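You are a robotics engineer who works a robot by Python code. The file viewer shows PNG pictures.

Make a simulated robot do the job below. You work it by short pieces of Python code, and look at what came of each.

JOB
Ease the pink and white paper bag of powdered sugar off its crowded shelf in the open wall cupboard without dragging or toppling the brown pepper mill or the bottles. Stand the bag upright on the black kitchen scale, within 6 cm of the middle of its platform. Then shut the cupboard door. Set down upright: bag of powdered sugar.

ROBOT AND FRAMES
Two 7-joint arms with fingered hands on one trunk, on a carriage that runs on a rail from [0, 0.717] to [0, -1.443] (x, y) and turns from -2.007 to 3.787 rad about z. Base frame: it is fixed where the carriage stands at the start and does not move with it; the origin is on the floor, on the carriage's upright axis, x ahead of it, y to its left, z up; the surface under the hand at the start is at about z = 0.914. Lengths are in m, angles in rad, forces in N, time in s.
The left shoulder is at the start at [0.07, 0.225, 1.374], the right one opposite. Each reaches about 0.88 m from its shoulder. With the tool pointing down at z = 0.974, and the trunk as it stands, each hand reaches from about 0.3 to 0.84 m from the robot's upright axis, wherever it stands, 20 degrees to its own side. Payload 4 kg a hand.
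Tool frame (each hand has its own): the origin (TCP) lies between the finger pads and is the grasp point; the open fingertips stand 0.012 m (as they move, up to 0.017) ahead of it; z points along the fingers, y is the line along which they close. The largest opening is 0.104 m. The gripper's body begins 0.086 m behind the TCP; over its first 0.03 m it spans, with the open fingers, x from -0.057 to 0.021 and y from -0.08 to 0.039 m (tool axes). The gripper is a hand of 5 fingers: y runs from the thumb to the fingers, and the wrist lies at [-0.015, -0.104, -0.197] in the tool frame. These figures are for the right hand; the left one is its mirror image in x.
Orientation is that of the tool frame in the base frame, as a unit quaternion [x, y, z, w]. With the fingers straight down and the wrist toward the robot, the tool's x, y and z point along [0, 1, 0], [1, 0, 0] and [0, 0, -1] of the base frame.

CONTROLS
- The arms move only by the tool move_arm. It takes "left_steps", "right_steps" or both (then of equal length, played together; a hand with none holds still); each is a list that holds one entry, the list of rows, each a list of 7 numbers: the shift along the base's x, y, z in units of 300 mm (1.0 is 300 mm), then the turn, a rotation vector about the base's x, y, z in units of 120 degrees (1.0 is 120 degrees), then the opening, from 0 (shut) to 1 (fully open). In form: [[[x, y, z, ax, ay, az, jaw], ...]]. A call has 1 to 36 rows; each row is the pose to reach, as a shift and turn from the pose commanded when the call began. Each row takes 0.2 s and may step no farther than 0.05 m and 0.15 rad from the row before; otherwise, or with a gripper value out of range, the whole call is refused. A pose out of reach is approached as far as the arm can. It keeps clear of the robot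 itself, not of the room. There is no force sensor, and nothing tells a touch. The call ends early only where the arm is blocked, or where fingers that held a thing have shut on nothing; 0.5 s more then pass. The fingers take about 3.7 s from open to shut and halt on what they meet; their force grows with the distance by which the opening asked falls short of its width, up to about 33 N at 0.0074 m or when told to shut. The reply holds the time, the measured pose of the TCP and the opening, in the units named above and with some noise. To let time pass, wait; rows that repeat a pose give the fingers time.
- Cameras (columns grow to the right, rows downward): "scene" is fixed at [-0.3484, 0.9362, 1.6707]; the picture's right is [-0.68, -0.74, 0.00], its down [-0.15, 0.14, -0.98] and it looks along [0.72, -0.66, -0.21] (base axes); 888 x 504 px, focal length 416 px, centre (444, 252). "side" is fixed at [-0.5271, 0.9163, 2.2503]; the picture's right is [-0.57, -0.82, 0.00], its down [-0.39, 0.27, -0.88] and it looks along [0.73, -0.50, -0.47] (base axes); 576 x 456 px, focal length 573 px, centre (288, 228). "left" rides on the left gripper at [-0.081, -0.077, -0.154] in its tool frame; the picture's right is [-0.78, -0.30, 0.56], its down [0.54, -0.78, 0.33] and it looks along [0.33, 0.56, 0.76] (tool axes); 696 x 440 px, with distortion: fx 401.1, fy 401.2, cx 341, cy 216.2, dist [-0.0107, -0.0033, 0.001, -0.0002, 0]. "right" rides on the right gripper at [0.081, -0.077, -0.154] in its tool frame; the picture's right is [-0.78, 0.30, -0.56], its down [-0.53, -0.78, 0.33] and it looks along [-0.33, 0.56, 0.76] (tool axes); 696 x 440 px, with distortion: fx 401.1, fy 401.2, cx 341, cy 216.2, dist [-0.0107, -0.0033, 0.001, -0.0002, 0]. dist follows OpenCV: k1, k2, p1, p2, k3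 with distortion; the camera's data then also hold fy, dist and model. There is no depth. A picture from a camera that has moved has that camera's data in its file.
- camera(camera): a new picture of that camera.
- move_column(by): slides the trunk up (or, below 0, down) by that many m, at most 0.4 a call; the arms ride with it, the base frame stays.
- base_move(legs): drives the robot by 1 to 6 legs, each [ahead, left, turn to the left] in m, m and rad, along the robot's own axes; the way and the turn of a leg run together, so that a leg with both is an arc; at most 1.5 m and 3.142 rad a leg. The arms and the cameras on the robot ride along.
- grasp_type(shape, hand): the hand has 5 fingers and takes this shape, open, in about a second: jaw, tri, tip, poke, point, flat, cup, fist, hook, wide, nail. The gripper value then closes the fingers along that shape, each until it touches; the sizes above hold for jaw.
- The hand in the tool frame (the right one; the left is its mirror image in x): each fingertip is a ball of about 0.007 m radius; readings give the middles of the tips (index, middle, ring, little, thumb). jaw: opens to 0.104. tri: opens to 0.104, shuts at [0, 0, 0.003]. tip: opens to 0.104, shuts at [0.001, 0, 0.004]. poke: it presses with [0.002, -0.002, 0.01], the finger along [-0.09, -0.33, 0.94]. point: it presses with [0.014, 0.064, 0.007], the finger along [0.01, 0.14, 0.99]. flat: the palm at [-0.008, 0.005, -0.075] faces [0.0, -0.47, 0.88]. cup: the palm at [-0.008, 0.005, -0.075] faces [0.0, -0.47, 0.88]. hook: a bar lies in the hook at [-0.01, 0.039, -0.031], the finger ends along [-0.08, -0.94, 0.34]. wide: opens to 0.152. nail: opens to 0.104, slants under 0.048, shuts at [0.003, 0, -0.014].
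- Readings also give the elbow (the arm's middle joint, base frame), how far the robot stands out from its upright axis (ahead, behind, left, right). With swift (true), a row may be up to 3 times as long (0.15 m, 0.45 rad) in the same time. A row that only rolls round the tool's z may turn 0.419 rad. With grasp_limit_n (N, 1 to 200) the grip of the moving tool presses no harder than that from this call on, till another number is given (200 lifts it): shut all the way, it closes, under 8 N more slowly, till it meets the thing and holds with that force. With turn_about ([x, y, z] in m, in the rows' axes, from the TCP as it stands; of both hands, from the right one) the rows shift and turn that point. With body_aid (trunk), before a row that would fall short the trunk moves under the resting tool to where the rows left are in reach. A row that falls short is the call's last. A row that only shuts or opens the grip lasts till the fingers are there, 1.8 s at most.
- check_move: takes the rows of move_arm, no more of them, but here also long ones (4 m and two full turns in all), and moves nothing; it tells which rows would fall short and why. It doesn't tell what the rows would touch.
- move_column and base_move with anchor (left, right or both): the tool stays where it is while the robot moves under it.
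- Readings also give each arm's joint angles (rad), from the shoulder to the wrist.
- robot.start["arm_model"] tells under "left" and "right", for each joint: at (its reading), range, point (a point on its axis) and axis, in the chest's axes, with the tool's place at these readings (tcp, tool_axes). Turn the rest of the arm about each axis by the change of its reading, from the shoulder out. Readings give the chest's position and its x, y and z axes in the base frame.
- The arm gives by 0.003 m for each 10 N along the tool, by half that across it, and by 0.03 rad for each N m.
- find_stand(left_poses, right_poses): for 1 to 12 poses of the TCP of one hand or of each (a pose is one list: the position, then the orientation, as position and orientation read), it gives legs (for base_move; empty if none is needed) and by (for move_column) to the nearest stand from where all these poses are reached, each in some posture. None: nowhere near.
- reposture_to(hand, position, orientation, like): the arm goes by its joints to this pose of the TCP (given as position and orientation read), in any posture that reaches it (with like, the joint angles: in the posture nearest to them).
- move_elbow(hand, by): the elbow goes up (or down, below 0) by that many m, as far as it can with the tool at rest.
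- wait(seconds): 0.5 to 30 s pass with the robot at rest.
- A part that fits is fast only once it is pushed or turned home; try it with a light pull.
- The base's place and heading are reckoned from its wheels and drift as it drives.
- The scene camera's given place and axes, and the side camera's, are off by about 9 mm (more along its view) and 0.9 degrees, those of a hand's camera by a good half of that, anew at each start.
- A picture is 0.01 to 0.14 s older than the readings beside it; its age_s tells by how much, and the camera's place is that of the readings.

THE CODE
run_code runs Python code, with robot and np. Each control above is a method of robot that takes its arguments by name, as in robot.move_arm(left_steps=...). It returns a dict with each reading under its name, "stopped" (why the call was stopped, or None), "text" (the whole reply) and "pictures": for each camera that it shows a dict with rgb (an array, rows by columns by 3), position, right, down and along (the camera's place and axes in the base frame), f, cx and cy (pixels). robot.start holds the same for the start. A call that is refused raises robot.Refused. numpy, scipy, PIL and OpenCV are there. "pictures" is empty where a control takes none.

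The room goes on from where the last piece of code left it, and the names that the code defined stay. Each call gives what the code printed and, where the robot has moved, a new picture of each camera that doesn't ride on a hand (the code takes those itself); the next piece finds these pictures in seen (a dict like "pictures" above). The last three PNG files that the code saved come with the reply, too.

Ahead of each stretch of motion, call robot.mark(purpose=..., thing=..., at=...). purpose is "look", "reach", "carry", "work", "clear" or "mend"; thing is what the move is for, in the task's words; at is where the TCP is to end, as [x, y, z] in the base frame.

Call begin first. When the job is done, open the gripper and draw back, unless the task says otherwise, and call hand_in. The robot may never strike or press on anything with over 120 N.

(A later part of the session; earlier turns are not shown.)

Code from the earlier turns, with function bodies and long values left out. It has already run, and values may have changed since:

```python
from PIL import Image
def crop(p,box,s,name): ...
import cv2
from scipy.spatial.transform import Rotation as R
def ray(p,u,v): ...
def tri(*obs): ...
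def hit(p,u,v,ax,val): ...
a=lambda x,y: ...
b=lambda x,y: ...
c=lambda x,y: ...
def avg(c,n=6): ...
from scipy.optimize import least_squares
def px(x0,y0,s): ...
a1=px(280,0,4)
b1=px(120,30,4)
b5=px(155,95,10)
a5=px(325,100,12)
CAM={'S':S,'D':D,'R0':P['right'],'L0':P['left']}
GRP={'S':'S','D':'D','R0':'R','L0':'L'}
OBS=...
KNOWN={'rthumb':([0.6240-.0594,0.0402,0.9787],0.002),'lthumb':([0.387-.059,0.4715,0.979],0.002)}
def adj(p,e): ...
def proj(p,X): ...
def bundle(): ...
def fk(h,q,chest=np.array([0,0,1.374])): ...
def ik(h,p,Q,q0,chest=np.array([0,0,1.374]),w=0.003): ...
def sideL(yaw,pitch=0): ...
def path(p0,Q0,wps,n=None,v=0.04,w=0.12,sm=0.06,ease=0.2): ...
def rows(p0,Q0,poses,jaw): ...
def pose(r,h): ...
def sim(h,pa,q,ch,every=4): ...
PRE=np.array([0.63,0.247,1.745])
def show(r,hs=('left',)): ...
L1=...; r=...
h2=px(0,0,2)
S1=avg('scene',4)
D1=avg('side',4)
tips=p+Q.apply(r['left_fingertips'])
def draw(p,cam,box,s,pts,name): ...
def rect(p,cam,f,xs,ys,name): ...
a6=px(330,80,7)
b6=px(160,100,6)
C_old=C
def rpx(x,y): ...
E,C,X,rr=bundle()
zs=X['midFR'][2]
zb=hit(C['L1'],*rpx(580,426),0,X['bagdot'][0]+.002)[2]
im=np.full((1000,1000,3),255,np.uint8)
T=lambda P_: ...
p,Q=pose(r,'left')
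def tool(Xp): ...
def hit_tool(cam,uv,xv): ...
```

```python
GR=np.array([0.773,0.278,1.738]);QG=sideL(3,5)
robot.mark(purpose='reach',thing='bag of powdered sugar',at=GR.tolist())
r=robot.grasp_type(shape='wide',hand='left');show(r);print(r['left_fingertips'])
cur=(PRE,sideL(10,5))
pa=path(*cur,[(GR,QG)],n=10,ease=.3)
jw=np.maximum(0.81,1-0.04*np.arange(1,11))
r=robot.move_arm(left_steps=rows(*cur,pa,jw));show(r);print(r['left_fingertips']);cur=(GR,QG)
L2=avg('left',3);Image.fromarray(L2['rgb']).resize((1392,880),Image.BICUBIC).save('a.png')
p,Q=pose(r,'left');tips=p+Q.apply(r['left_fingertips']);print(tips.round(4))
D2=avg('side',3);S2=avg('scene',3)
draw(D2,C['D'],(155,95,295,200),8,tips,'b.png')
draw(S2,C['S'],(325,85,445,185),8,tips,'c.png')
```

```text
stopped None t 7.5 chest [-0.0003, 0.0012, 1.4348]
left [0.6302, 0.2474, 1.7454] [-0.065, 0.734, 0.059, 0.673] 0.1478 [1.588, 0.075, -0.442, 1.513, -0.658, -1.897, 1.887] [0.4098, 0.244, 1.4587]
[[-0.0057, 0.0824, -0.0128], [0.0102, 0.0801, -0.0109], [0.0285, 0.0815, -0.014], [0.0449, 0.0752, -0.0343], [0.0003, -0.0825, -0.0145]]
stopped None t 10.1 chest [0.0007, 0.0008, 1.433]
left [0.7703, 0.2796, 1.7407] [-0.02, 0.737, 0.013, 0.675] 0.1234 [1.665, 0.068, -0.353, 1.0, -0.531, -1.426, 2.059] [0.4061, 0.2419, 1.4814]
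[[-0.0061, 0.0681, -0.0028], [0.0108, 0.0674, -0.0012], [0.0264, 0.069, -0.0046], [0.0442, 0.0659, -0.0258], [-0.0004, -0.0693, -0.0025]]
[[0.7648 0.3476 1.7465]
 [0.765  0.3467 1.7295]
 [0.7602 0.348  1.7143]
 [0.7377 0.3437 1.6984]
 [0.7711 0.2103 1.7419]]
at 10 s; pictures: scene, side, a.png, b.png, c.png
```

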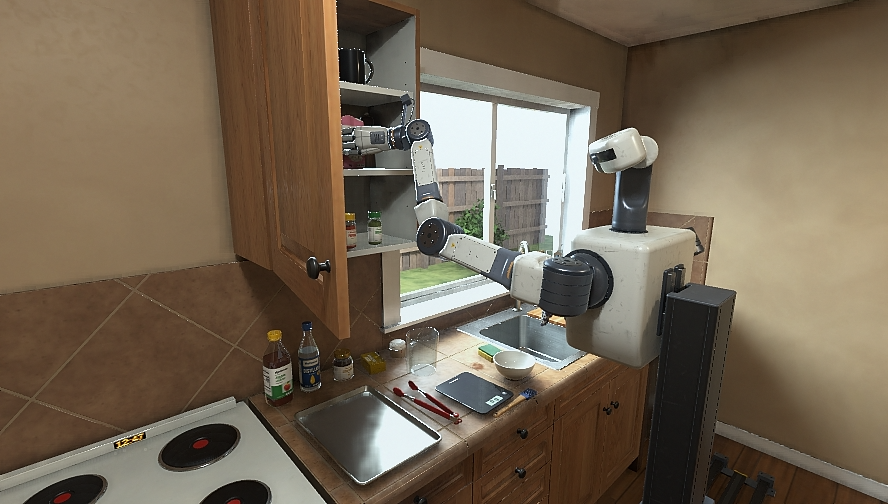

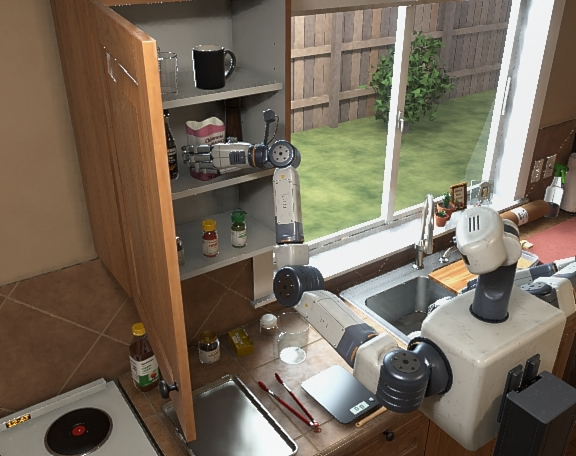

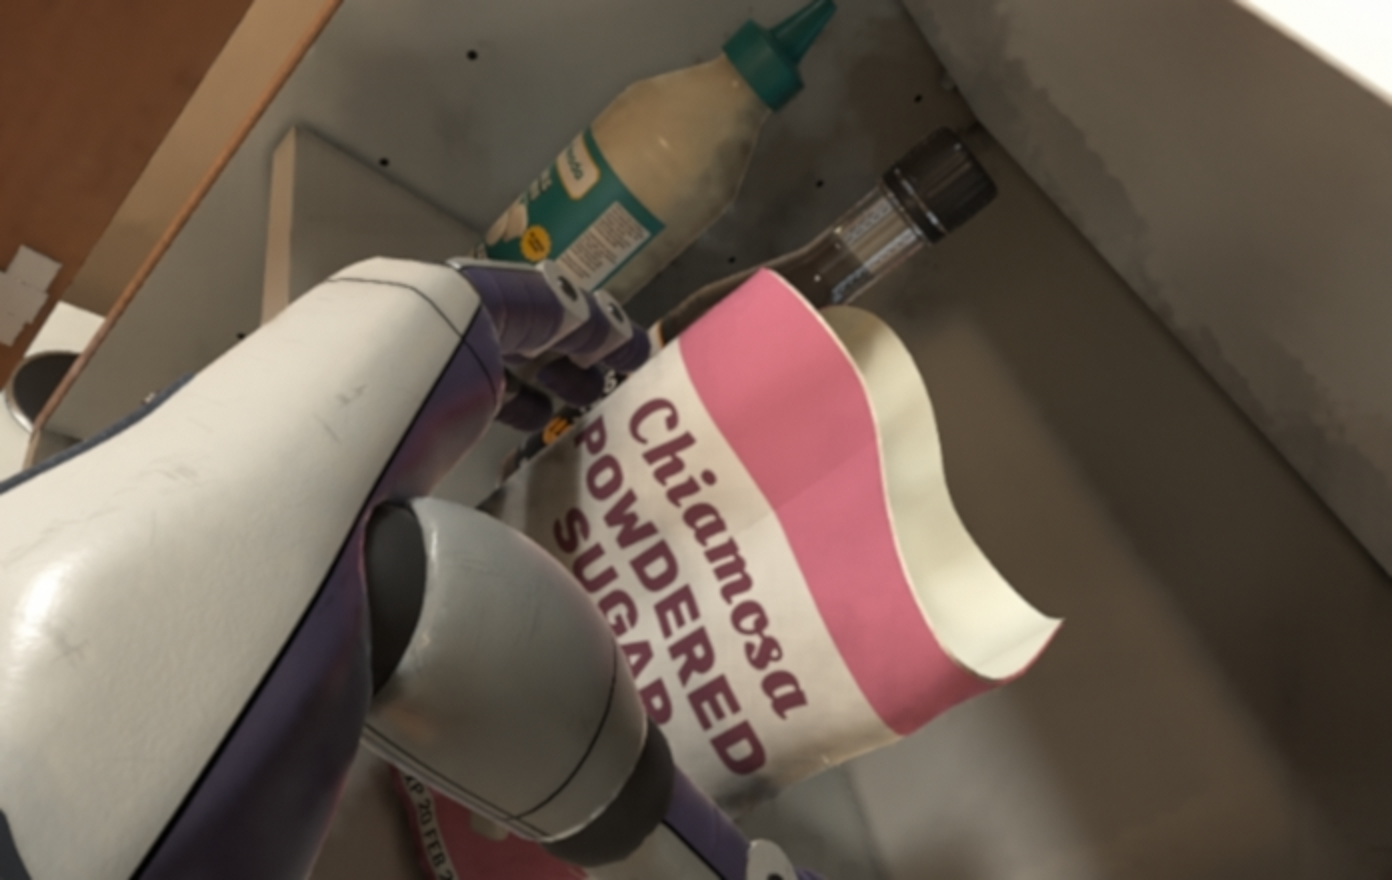

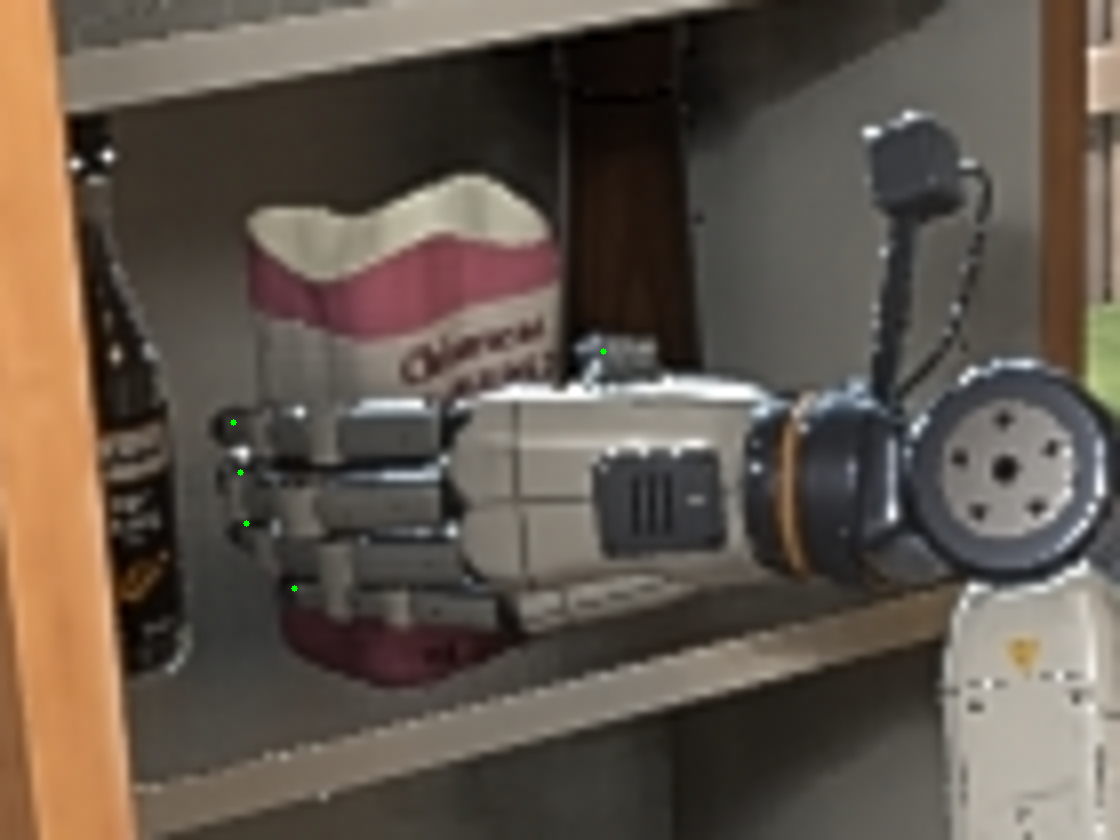

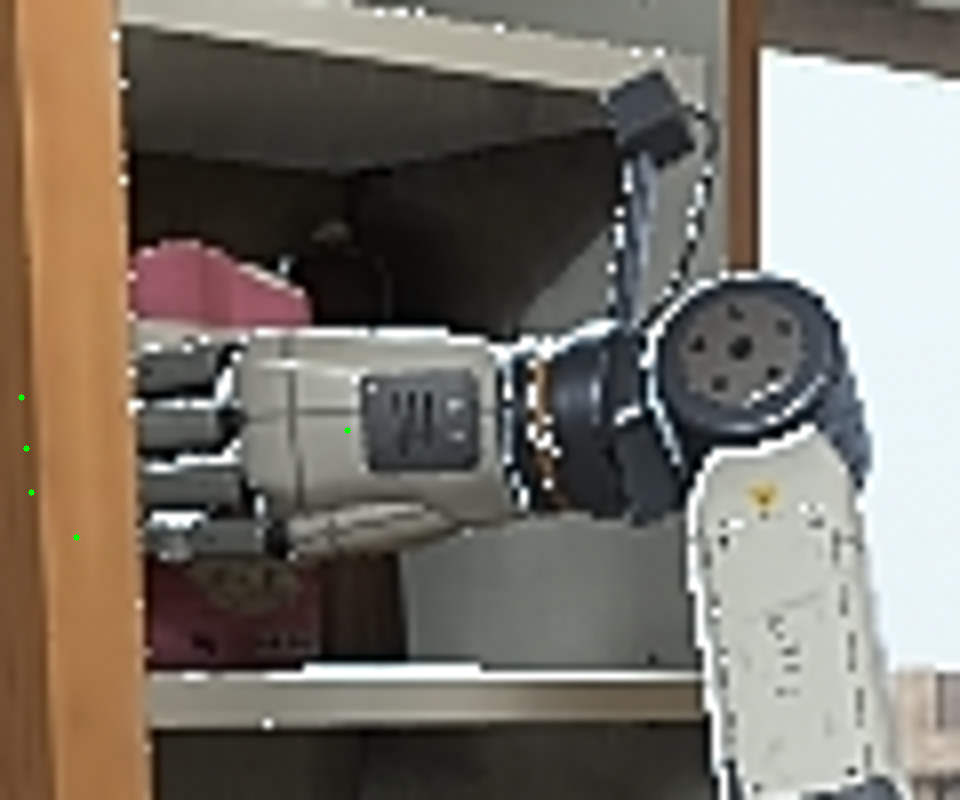

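```python
rc=robot.camera(camera='left');print(rc['text'][:700])
CAM['L2']=L2;GRP['L2']='L'
OBS['bagC']['L2']=h2(652,420)
OBS['bagD']={'L1':h2(968,724),'L2':h2(743,755)}
OBS['baga']={'L1':h2(1001,695),'L2':h2(789,703)}
OBS['dot']={'L1':h2(756,385),'L2':h2(535,243)}
OBS['soycap']={'L1':h2(1068,374),'L2':h2(941,184)}
OBS['hole1']={'L1':h2(711,248),'L2':h2(472,55)}
OBS['hole2']={'L1':h2(635,317),'L2':h2(384,162)}
OBS['bandR']={'L1':h2(1069,716),'L2':h2(902,736)}
OBS['bandL']={'L1':h2(924,478),'L2':h2(679,340)}
E,C,X,rr=bundle()
for g in E: print(g,E[g].round(4))
for n in ['midFR','bagdot','bagC','bagD','baga','bandR','bandL','soycap','dot','hole1','hole2']: print(n,X[n].round(4),{c:rr[n,c].tolist() for c in OBS[n]})
print('right silhouette',[hit(C['L2'],*h2(830,768),0,x) for x in (.76,.77,.78)])
print('left silhouette',[hit(C['L2'],*h2(600,398),0,x) for x in (.735,.745)])
```

```text
taken
S [ 0.0049  0.0045  0.0098  0.0015  0.0042 -0.0061]
D [ 0.0007 -0.0007  0.0057  0.0001  0.0002 -0.0033]
R [ 0.      0.005  -0.002  -0.0011  0.0012 -0.0021]
L [-0.0016  0.0009  0.0093 -0.0064  0.0019  0.0139]
midFR [0.7193 0.0774 1.6522] {'S': [-0.1, -0.2], 'D': [-0.0, 0.2]}
bagdot [0.7467 0.2704 1.7237] {'S': [-0.0, -0.1], 'D': [0.0, 0.2], 'L1': [0.3, 0.1]}
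bagC [0.7397 0.2962 1.762 ] {'S': [-0.0, -0.1], 'D': [-0.1, 0.0], 'L1': [0.6, -0.1], 'L2': [-0.5, 0.3]}
bagD [0.7607 0.2383 1.7451] {'L1': [1.0, 1.6], 'L2': [-0.6, -0.8]}
baga [0.7567 0.241  1.76  ] {'L1': [0.4, 0.7], 'L2': [-0.2, -0.4]}
bandR [0.764  0.2297 1.7737] {'L1': [0.1, 0.1], 'L2': [-0.0, -0.0]}
bandL [0.7453 0.3142 1.7716] {'L1': [-0.6, 2.8], 'L2': [0.3, -1.1]}
soycap [0.8281 0.3761 1.8297] {'L1': [-0.6, 0.4], 'L2': [0.4, -0.2]}
dot [0.7988 0.4635 1.699 ] {'L1': [-0.3, 0.8], 'L2': [0.2, -0.6]}
hole1 [0.7653 0.545  1.7182] {'L1': [-0.5, 0.7], 'L2': [0.3, -0.5]}
hole2 [0.7641 0.5429 1.6542] {'L1': [-0.3, 0.6], 'L2': [0.2, -0.5]}
right silhouette [array([0.76  , 0.2293, 1.7613]), array([0.77  , 0.2315, 1.756 ]), array([0.78  , 0.2337, 1.7506])]
left silhouette [array([0.735 , 0.3055, 1.7551]), array([0.745 , 0.3158, 1.7478])]
at 10 s; pictures: none, as the robot has not moved
```

```python
r=robot.move_arm(left_steps=[[[0,0,0,0,0,0,0.0]]],grasp_limit_n=25);show(r);print(r['left_fingertips'])
L3=avg('left',2);Image.fromarray(L3['rgb']).resize((1392,880),Image.BICUBIC).save('a.png')
p,Q=pose(r,'left');tips=p+Q.apply(r['left_fingertips']);print(tips.round(4));rG=r
D3=avg('side',2);S3=avg('scene',2)
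draw(D3,C['D'],(155,95,295,200),8,tips,'b.png')
draw(S3,C['S'],(325,85,445,185),8,tips,'c.png')
```

```text
stopped None t 12.2 chest [-0.0004, 0.0005, 1.4333]
left [0.7709, 0.2778, 1.7402] [-0.019, 0.737, 0.016, 0.676] 0.0881 [1.663, 0.068, -0.356, 1.0, -0.531, -1.424, 2.058] [0.4033, 0.2421, 1.4842]
[[-0.0052, 0.0476, 0.0056], [0.0104, 0.0483, 0.004], [0.0275, 0.0469, -0.0001], [0.0424, 0.0557, -0.0194], [0.0013, -0.0555, 0.003]]
[[0.7746 0.3257 1.7448]
 [0.7716 0.3262 1.7294]
 [0.7661 0.3245 1.7127]
 [0.7452 0.3322 1.6995]
 [0.7765 0.2225 1.7388]]
at 12 s; pictures: scene, side, a.png, b.png, c.png
```

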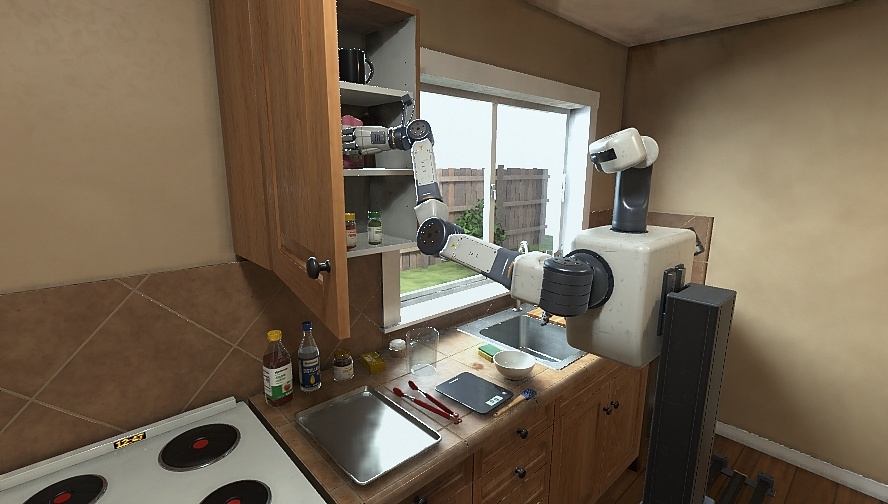

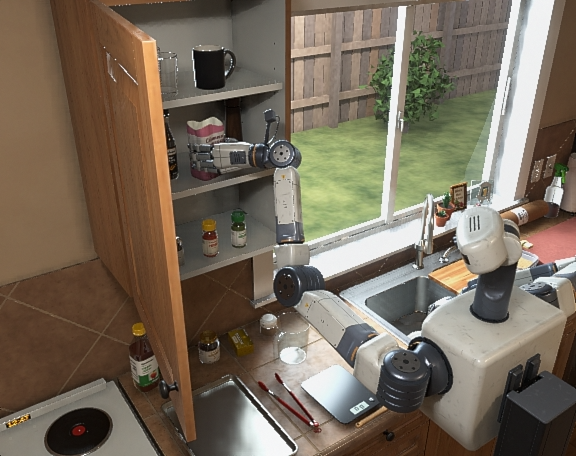

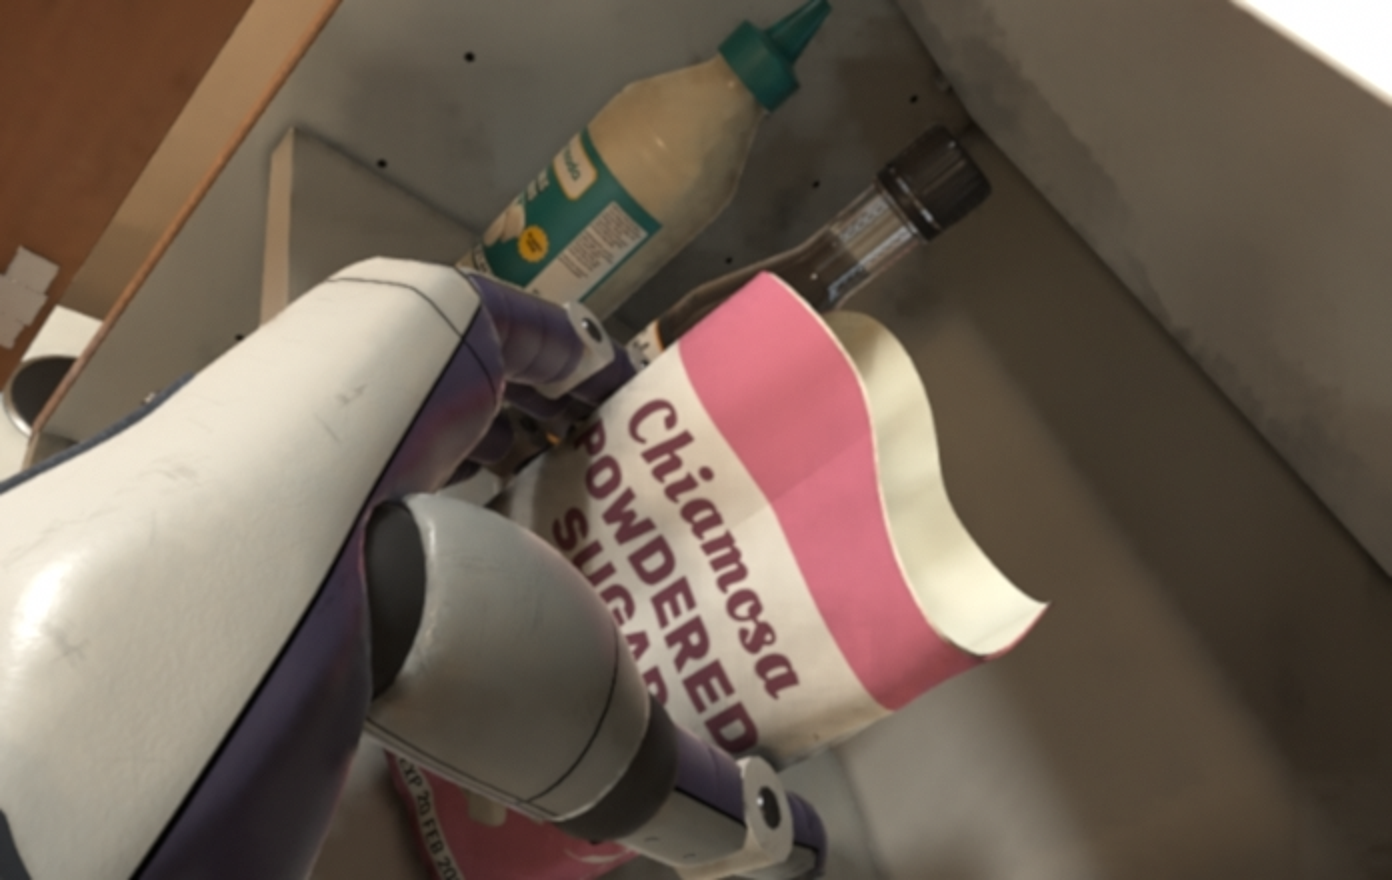

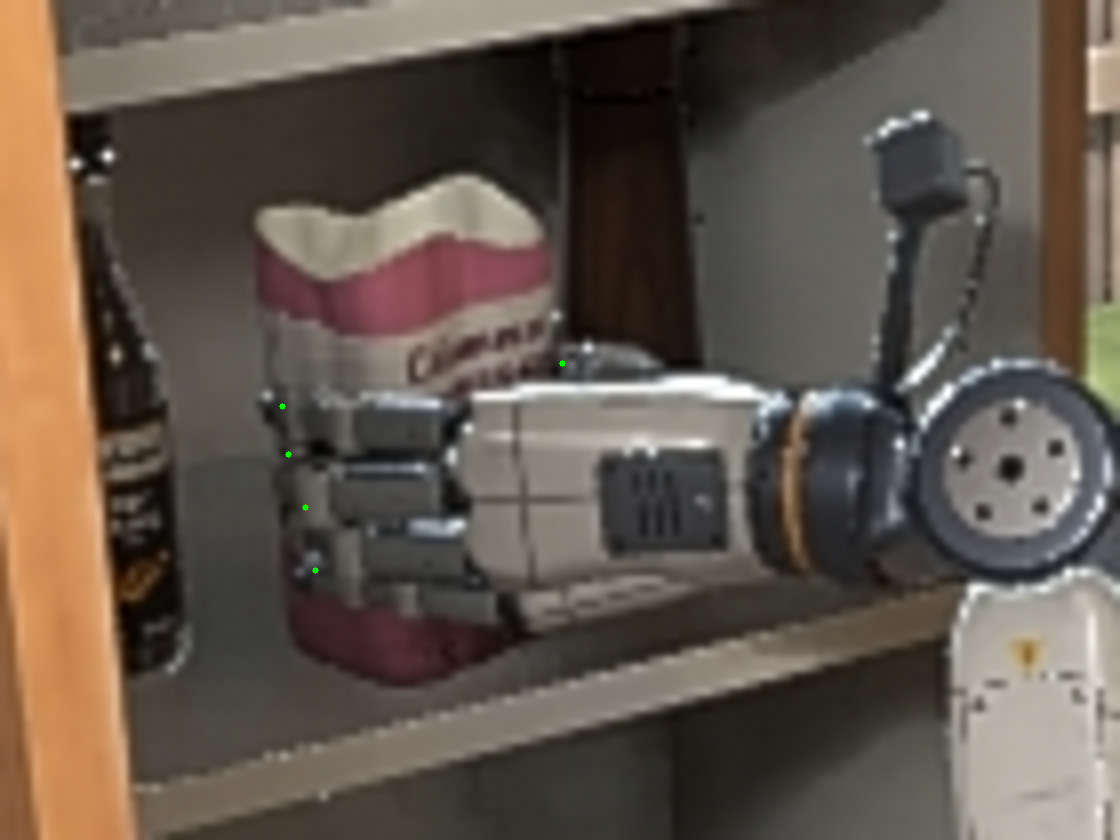

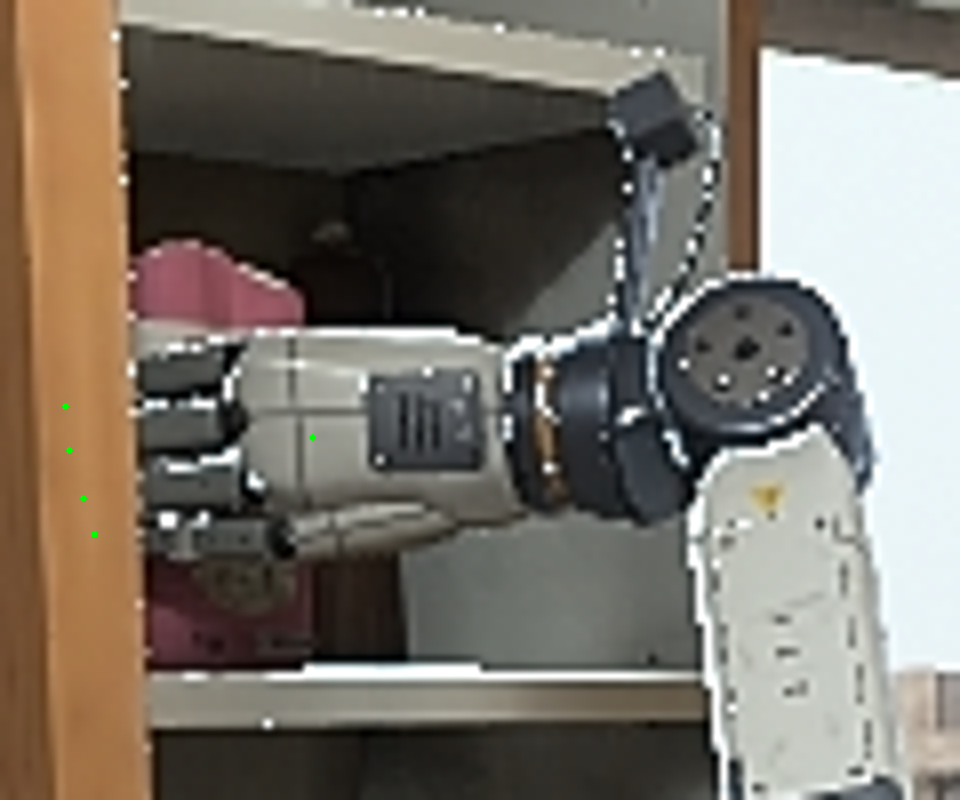

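```python
robot.mark(purpose='carry',thing='bag of powdered sugar',at=[0.52,0.0,1.016])
tg=(GR+[-0.006,-0.002,0.022],QG)
r=robot.move_arm(left_steps=rows(*cur,path(*cur,[tg],n=4,ease=.3),0));show(r);print(r['left_fingertips']);cur=tg
L4=avg('left',2);Image.fromarray(L4['rgb']).resize((1392,880),Image.BICUBIC).save('a.png')
p,Q=pose(r,'left');tips=p+Q.apply(r['left_fingertips'])
D4=avg('side',2);S4=avg('scene',2)
draw(D4,C['D'],(155,95,295,200),8,tips,'b.png')
draw(S4,C['S'],(325,85,445,185),8,tips,'c.png')
```

```text
stopped None t 14.4 chest [0.0016, 0.0017, 1.4349]
left [0.7648, 0.2773, 1.7608] [-0.021, 0.739, 0.014, 0.673] 0.087 [1.723, 0.065, -0.372, 0.958, -0.508, -1.442, 2.051] [0.4019, 0.2423, 1.5032]
[[-0.0054, 0.047, 0.0048], [0.0117, 0.0467, 0.0037], [0.0275, 0.0469, -0.0001], [0.0426, 0.058, -0.0198], [0.0012, -0.0511, 0.0042]]
at 14 s; pictures: scene, side, a.png, b.png, c.png
```

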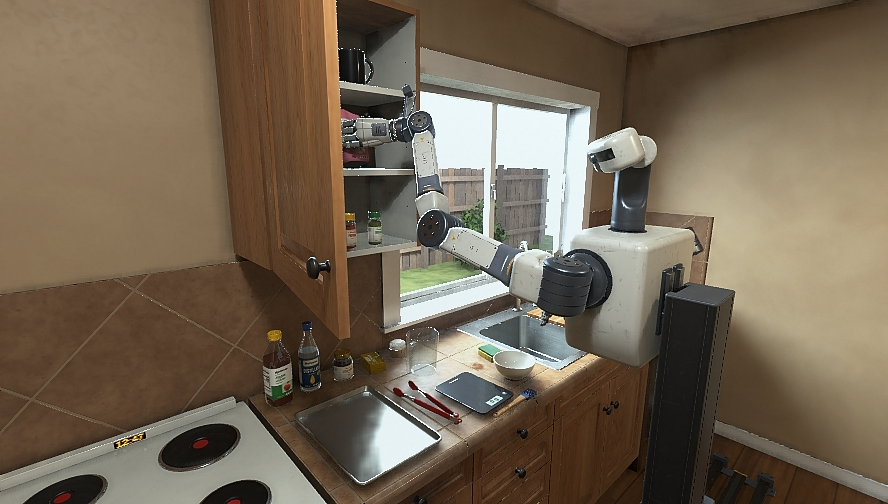

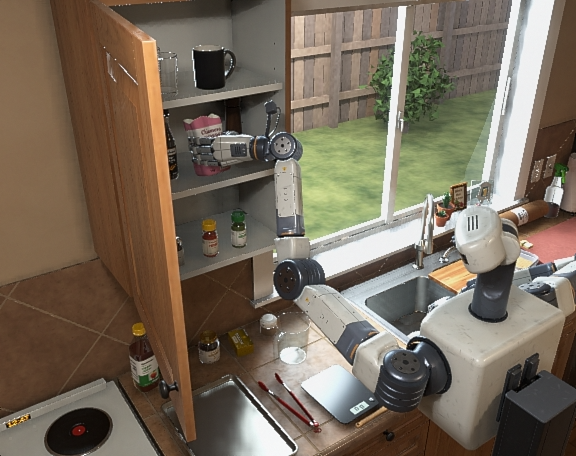

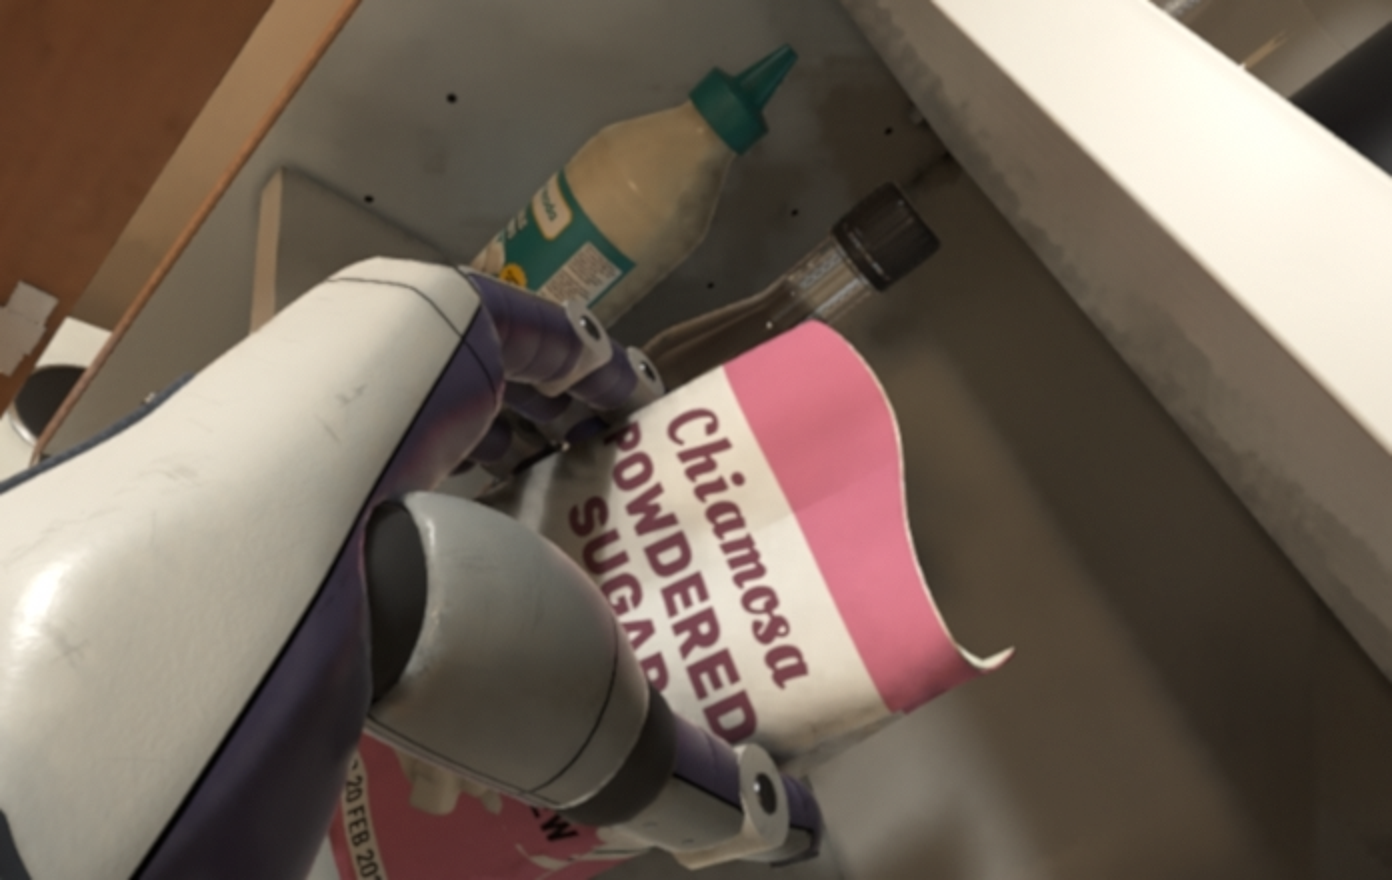

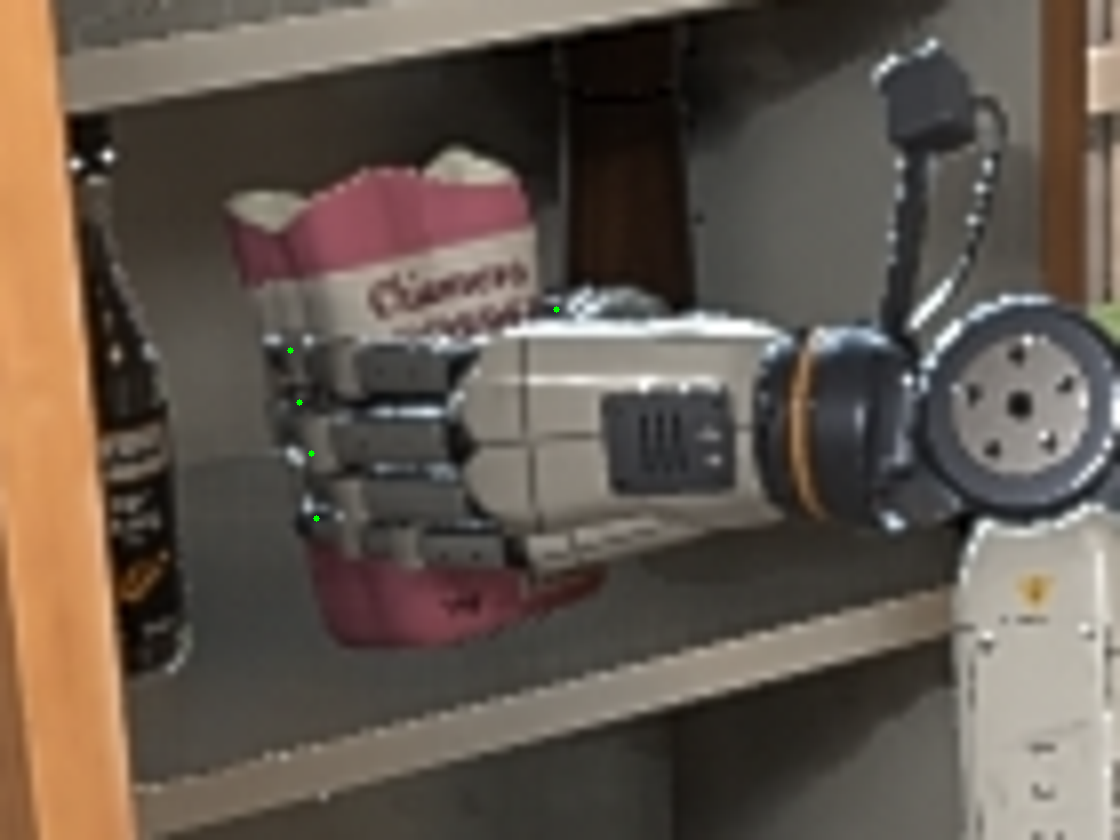

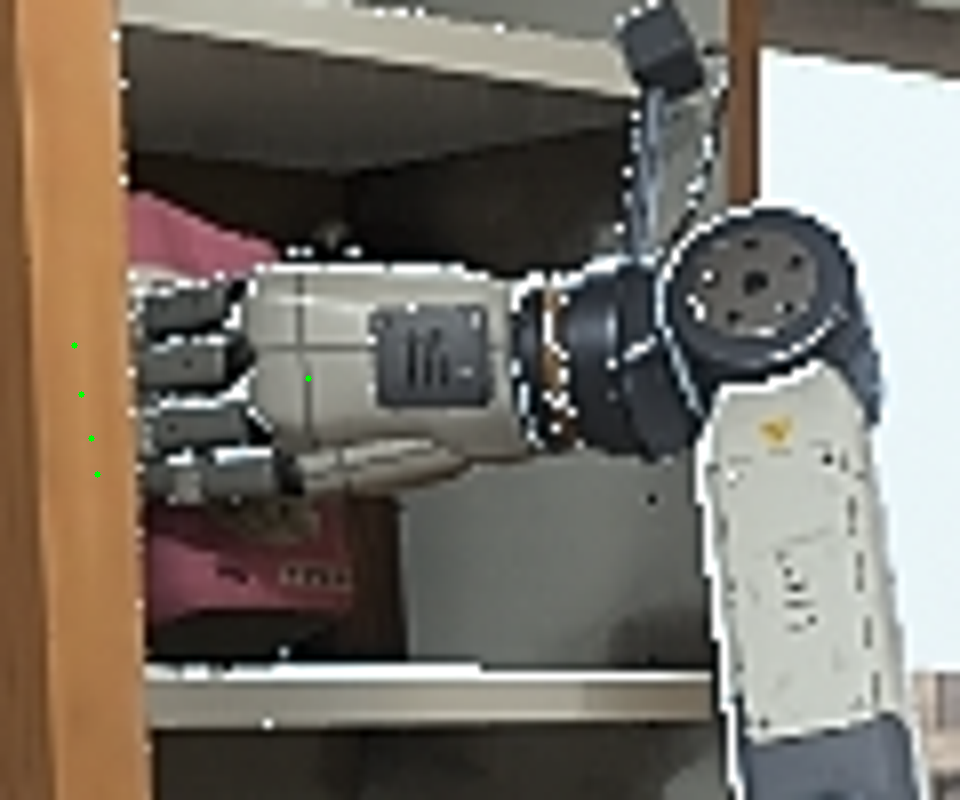

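```python
b7=px(155,95,8);a7=px(325,85,8)
OBS['rimRB']={'L1':h2(1157,662),'L2':h2(1063,619),'D':b5(585,218)}
OBS['bagP']={'L1':h2(866,542),'L2':h2(590,437)}
OBS['bagS']={'L1':h2(855,592),'L2':h2(573,530)}
OBS['bagO']={'L1':h2(877,566),'L2':h2(607,475)}
E,C,X,rr=bundle()
print(X['rimRB'],rr['rimRB','D'],rr['rimRB','L2'])
B0=np.array([0.779,0.278,1.6525]);QB0=R.from_euler('z',15,degrees=True)
BM={n:QB0.inv().apply(X[n]-B0) for n in X if n.startswith('bag') or n.startswith('band') or n=='rimRB'}
print({n:v.round(3).tolist() for n,v in BM.items()})
def bagpose(obs,g=None):
    g=g or (B0,QB0)
    def f(v):
        Qb=R.from_rotvec(v[3:])*g[1]
        return np.concatenate([(proj(cam,g[0]+v[:3]+Qb.apply(BM[n]))-uv)/(1.5 if 'dist' in cam else .6) for cam,n,uv in obs])
    s=least_squares(f,np.zeros(6),loss='soft_l1');print('rms',np.sqrt(np.mean(s.fun**2)).round(2))
    return g[0]+s.x[:3],R.from_rotvec(s.x[3:])*g[1]
def rep(bp,r):
    b,Qb=bp;p,Q=pose(r,'left')
    print('bottom',b.round(4),'ypr',Qb.as_euler('ZYX',degrees=True).round(1))
    print('corners z',[round((b+Qb.apply([x,y,0]))[2],4) for x in(-.028,.028) for y in(-.038,.038)])
    print('tips in bag',Qb.inv().apply(p+Q.apply(r['left_fingertips'])-b).round(4).tolist())
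c3=adj(L3,E['L']);c4=adj(L4,E['L'])
bp3=bagpose([(c3,n,h2(*xy)) for n,xy in dict(bagC=(652,421),bagD=(735,733),baga=(779,681),bandR=(889,711),bandL=(679,343),rimRB=(1050,603),bagS=(572,530),bagO=(607,476)).items()]+[(C['S'],'bag1kg',a7(206,642)),(C['D'],'rimRB',b7(462,175))]);rep(bp3,rG)
F4=dict(bagC=(692,428),bagD=(735,720),baga=(790,670),bandR=(892,713),bandL=(723,364),rimRB=(1013,648),bagS=(590,517),bagO=(636,472))
bp4=bagpose([(c4,n,h2(*xy)) for n,xy in F4.items()]+[(C['S'],'bag1kg',a7(233,574)),(C['D'],'bag1kg',b7(463,603)),(C['D'],'rimRB',b7(455,149)),(C['D'],'bagC',b7(380,300))]);rep(bp4,r)
```

```text
[0.79828677 0.24256324 1.80012836] [-0.   0.4] [ 0.3 -0.3]
{'bagdot': [-0.033, 0.001, 0.071], 'bag1kg': [-0.034, 0.025, 0.01], 'bagred': [-0.031, -0.032, 0.052], 'bagC': [-0.033, 0.028, 0.11], 'bagD': [-0.03, -0.034, 0.094], 'baga': [-0.033, -0.031, 0.109], 'bandR': [-0.029, -0.043, 0.122], 'bandL': [-0.025, 0.043, 0.12], 'rimRB': [0.009, -0.039, 0.148], 'bagP': [-0.031, 0.035, 0.094], 'bagS': [-0.032, 0.02, 0.081], 'bagO': [-0.03, 0.026, 0.092]}
rms 0.78
bottom [0.7811 0.2737 1.6507] ypr [10.7  1.5 -2.6]
corners z [np.float64(1.6532), np.float64(1.6497), np.float64(1.6517), np.float64(1.6483)]
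tips in bag [[0.0007, 0.0479, 0.0964], [-0.0017, 0.0496, 0.081], [-0.007, 0.0497, 0.0642], [-0.0258, 0.0619, 0.051], [-0.0163, -0.0534, 0.0853]]
rms 1.6
bottom [0.7524 0.2739 1.6679] ypr [ 5.6 18.3 -0.6]
corners z [np.float64(1.6771), np.float64(1.6762), np.float64(1.6595), np.float64(1.6587)]
tips in bag [[-0.0114, 0.0478, 0.0994], [-0.0087, 0.0477, 0.0825], [-0.0088, 0.0482, 0.0663], [-0.0241, 0.0604, 0.0474], [-0.0152, -0.0501, 0.091]]
at 14 s; pictures: none, as the robot has not moved
```

```python
S5=avg('scene',8);L5=avg('left',2)
im=S5['rgb'][145:180,338:388].astype(float);im=(255*np.clip(im/90,0,1)**.7).astype(np.uint8)
Image.fromarray(im).resize((1000,700),Image.BICUBIC).save('b.png')
def shift(A,B,xy,h=14,s=20):
    u,v=[int(round(k)) for k in xy]
    a=cv2.cvtColor(A['rgb'],cv2.COLOR_RGB2GRAY);b=cv2.cvtColor(B['rgb'],cv2.COLOR_RGB2GRAY)
    p1,st_,_=cv2.calcOpticalFlowPyrLK(a,b,np.float32([[xy]]),None,winSize=(21,21),maxLevel=2)
    return (p1[0,0]-xy).round(2)
for n in ['bagC','baga','bandR','bandL','rimRB','bagO']: print(n,shift(L4,L5,h2(*F4[n])))
Image.fromarray(L5['rgb']).resize((1392,880),Image.BICUBIC).save('a.png')
```

```text
bagC [0.02 0.05]
baga [-0.08 -0.06]
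bandR [ 0.42 -0.14]
bandL [ 0.29 -0.36]
rimRB [ 0.47 -0.27]
bagO [-0.11  0.05]
at 14 s; pictures: b.png, a.png
```

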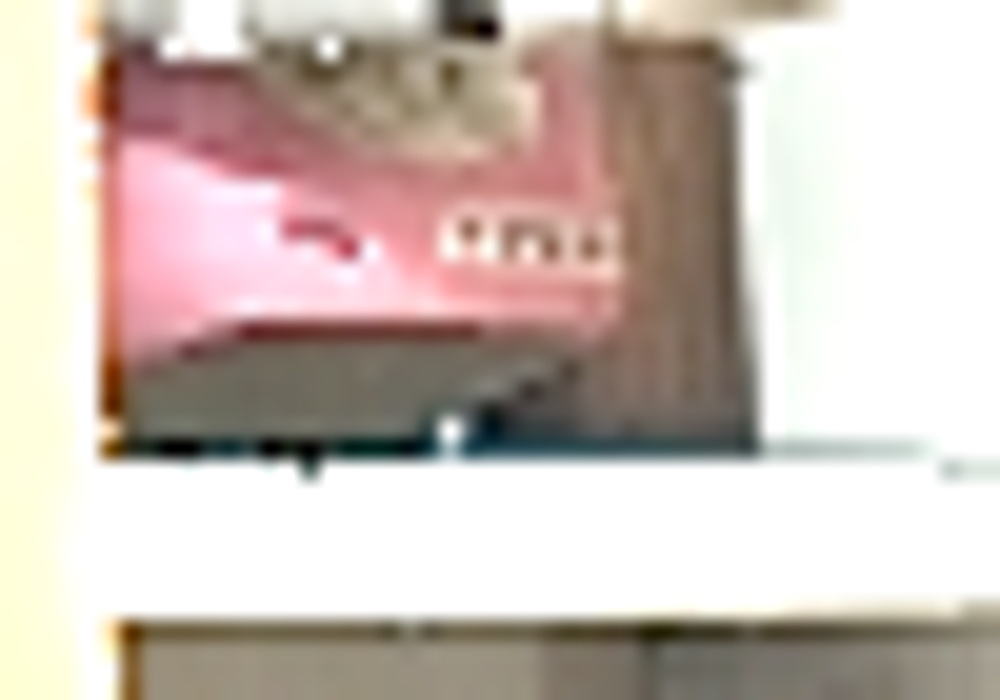

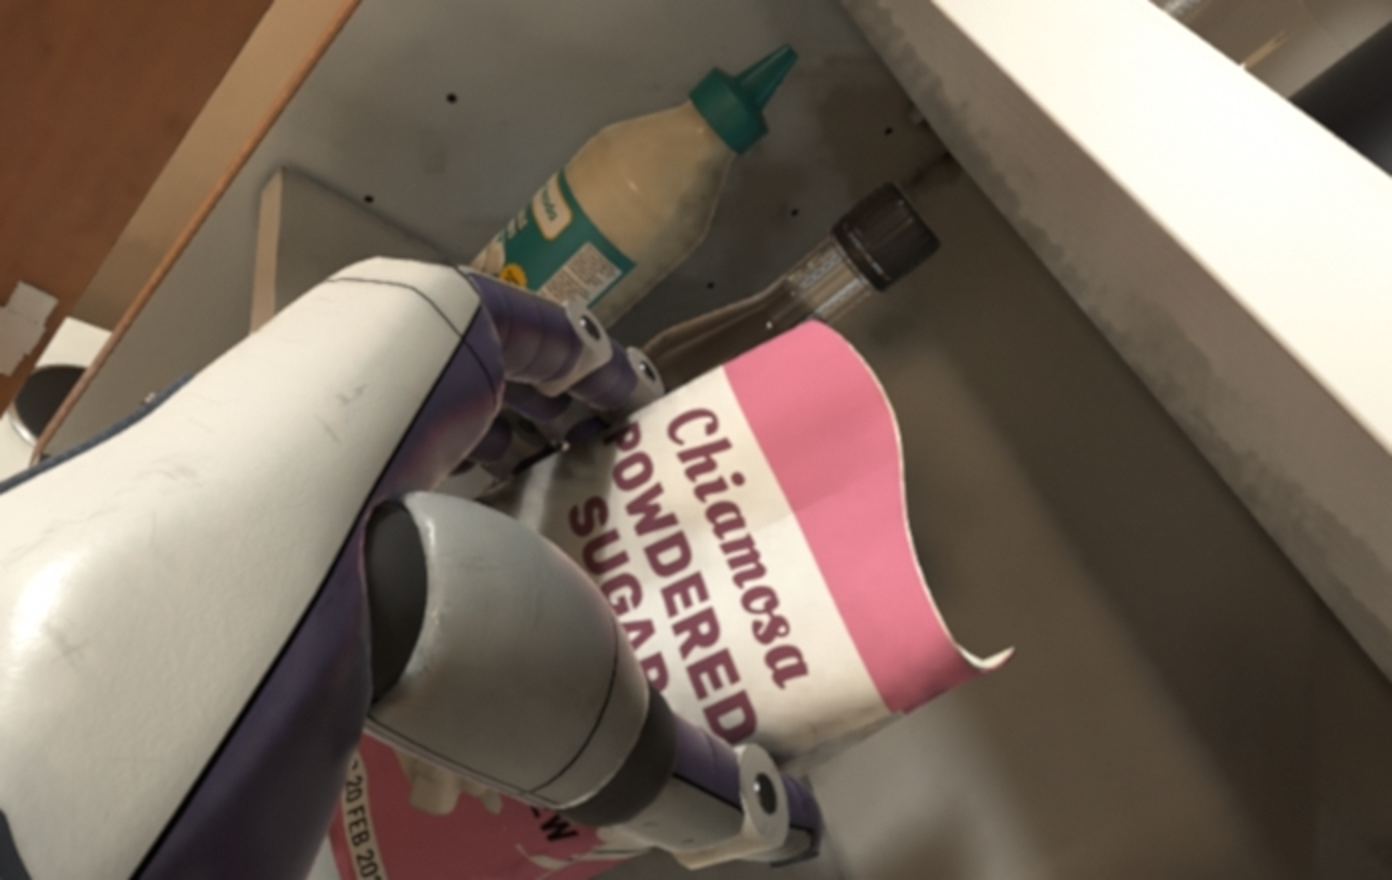

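```python
r=robot.move_arm(left_steps=[[[0,0,0,0,0,0,0.0]]],grasp_limit_n=33);show(r);print(r['left_fingertips'])
L6=avg('left',2)
r=robot.wait(seconds=2);show(r);print(r['left_fingertips'])
L7=avg('left',2)
for n in ['bagC','baga','bandR','bandL','rimRB','bagO']: print(n,shift(L5,L6,h2(*F4[n])),shift(L6,L7,h2(*F4[n])))
Image.fromarray(L7['rgb']).resize((1392,880),Image.BICUBIC).save('a.png')
S5=avg('scene',4)
im=S5['rgb'][145:180,338:388].astype(float);im=(255*np.clip(im/90,0,1)**.7).astype(np.uint8)
Image.fromarray(im).resize((1000,700),Image.BICUBIC).save('b.png')
```

```text
stopped None t 15.8 chest [0.0017, 0.0015, 1.4349]
left [0.7664, 0.2778, 1.7612] [-0.02, 0.739, 0.016, 0.674] 0.0863 [1.724, 0.063, -0.372, 0.953, -0.508, -1.438, 2.053] [0.4032, 0.2397, 1.5032]
[[-0.0057, 0.0468, 0.0046], [0.0117, 0.0467, 0.0037], [0.0281, 0.047, 0.0014], [0.0426, 0.058, -0.0198], [0.0012, -0.0511, 0.0042]]
stopped None t 17.8 chest [0.0017, 0.0014, 1.4349]
left [0.7663, 0.2777, 1.7612] [-0.02, 0.739, 0.016, 0.674] 0.0944 [1.724, 0.063, -0.372, 0.953, -0.508, -1.438, 2.053] [0.403, 0.2384, 1.505]
[[-0.0057, 0.0468, 0.0046], [0.0117, 0.0467, 0.0037], [0.0281, 0.047, 0.0014], [0.0426, 0.058, -0.0198], [0.0018, -0.0513, 0.004]]
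bagC [-0.48  0.98] [-0.01  0.15]
baga [-1.35  0.83] [-0.31  0.27]
bandR [-1.87  1.  ] [0.05 0.33]
bandL [-0.69  1.71] [0.05 0.1 ]
rimRB [-1.4  1.4] [0.13 0.43]
bagO [-0.35  0.94] [-0.08  0.11]
at 18 s; pictures: scene, side, a.png, b.png
```

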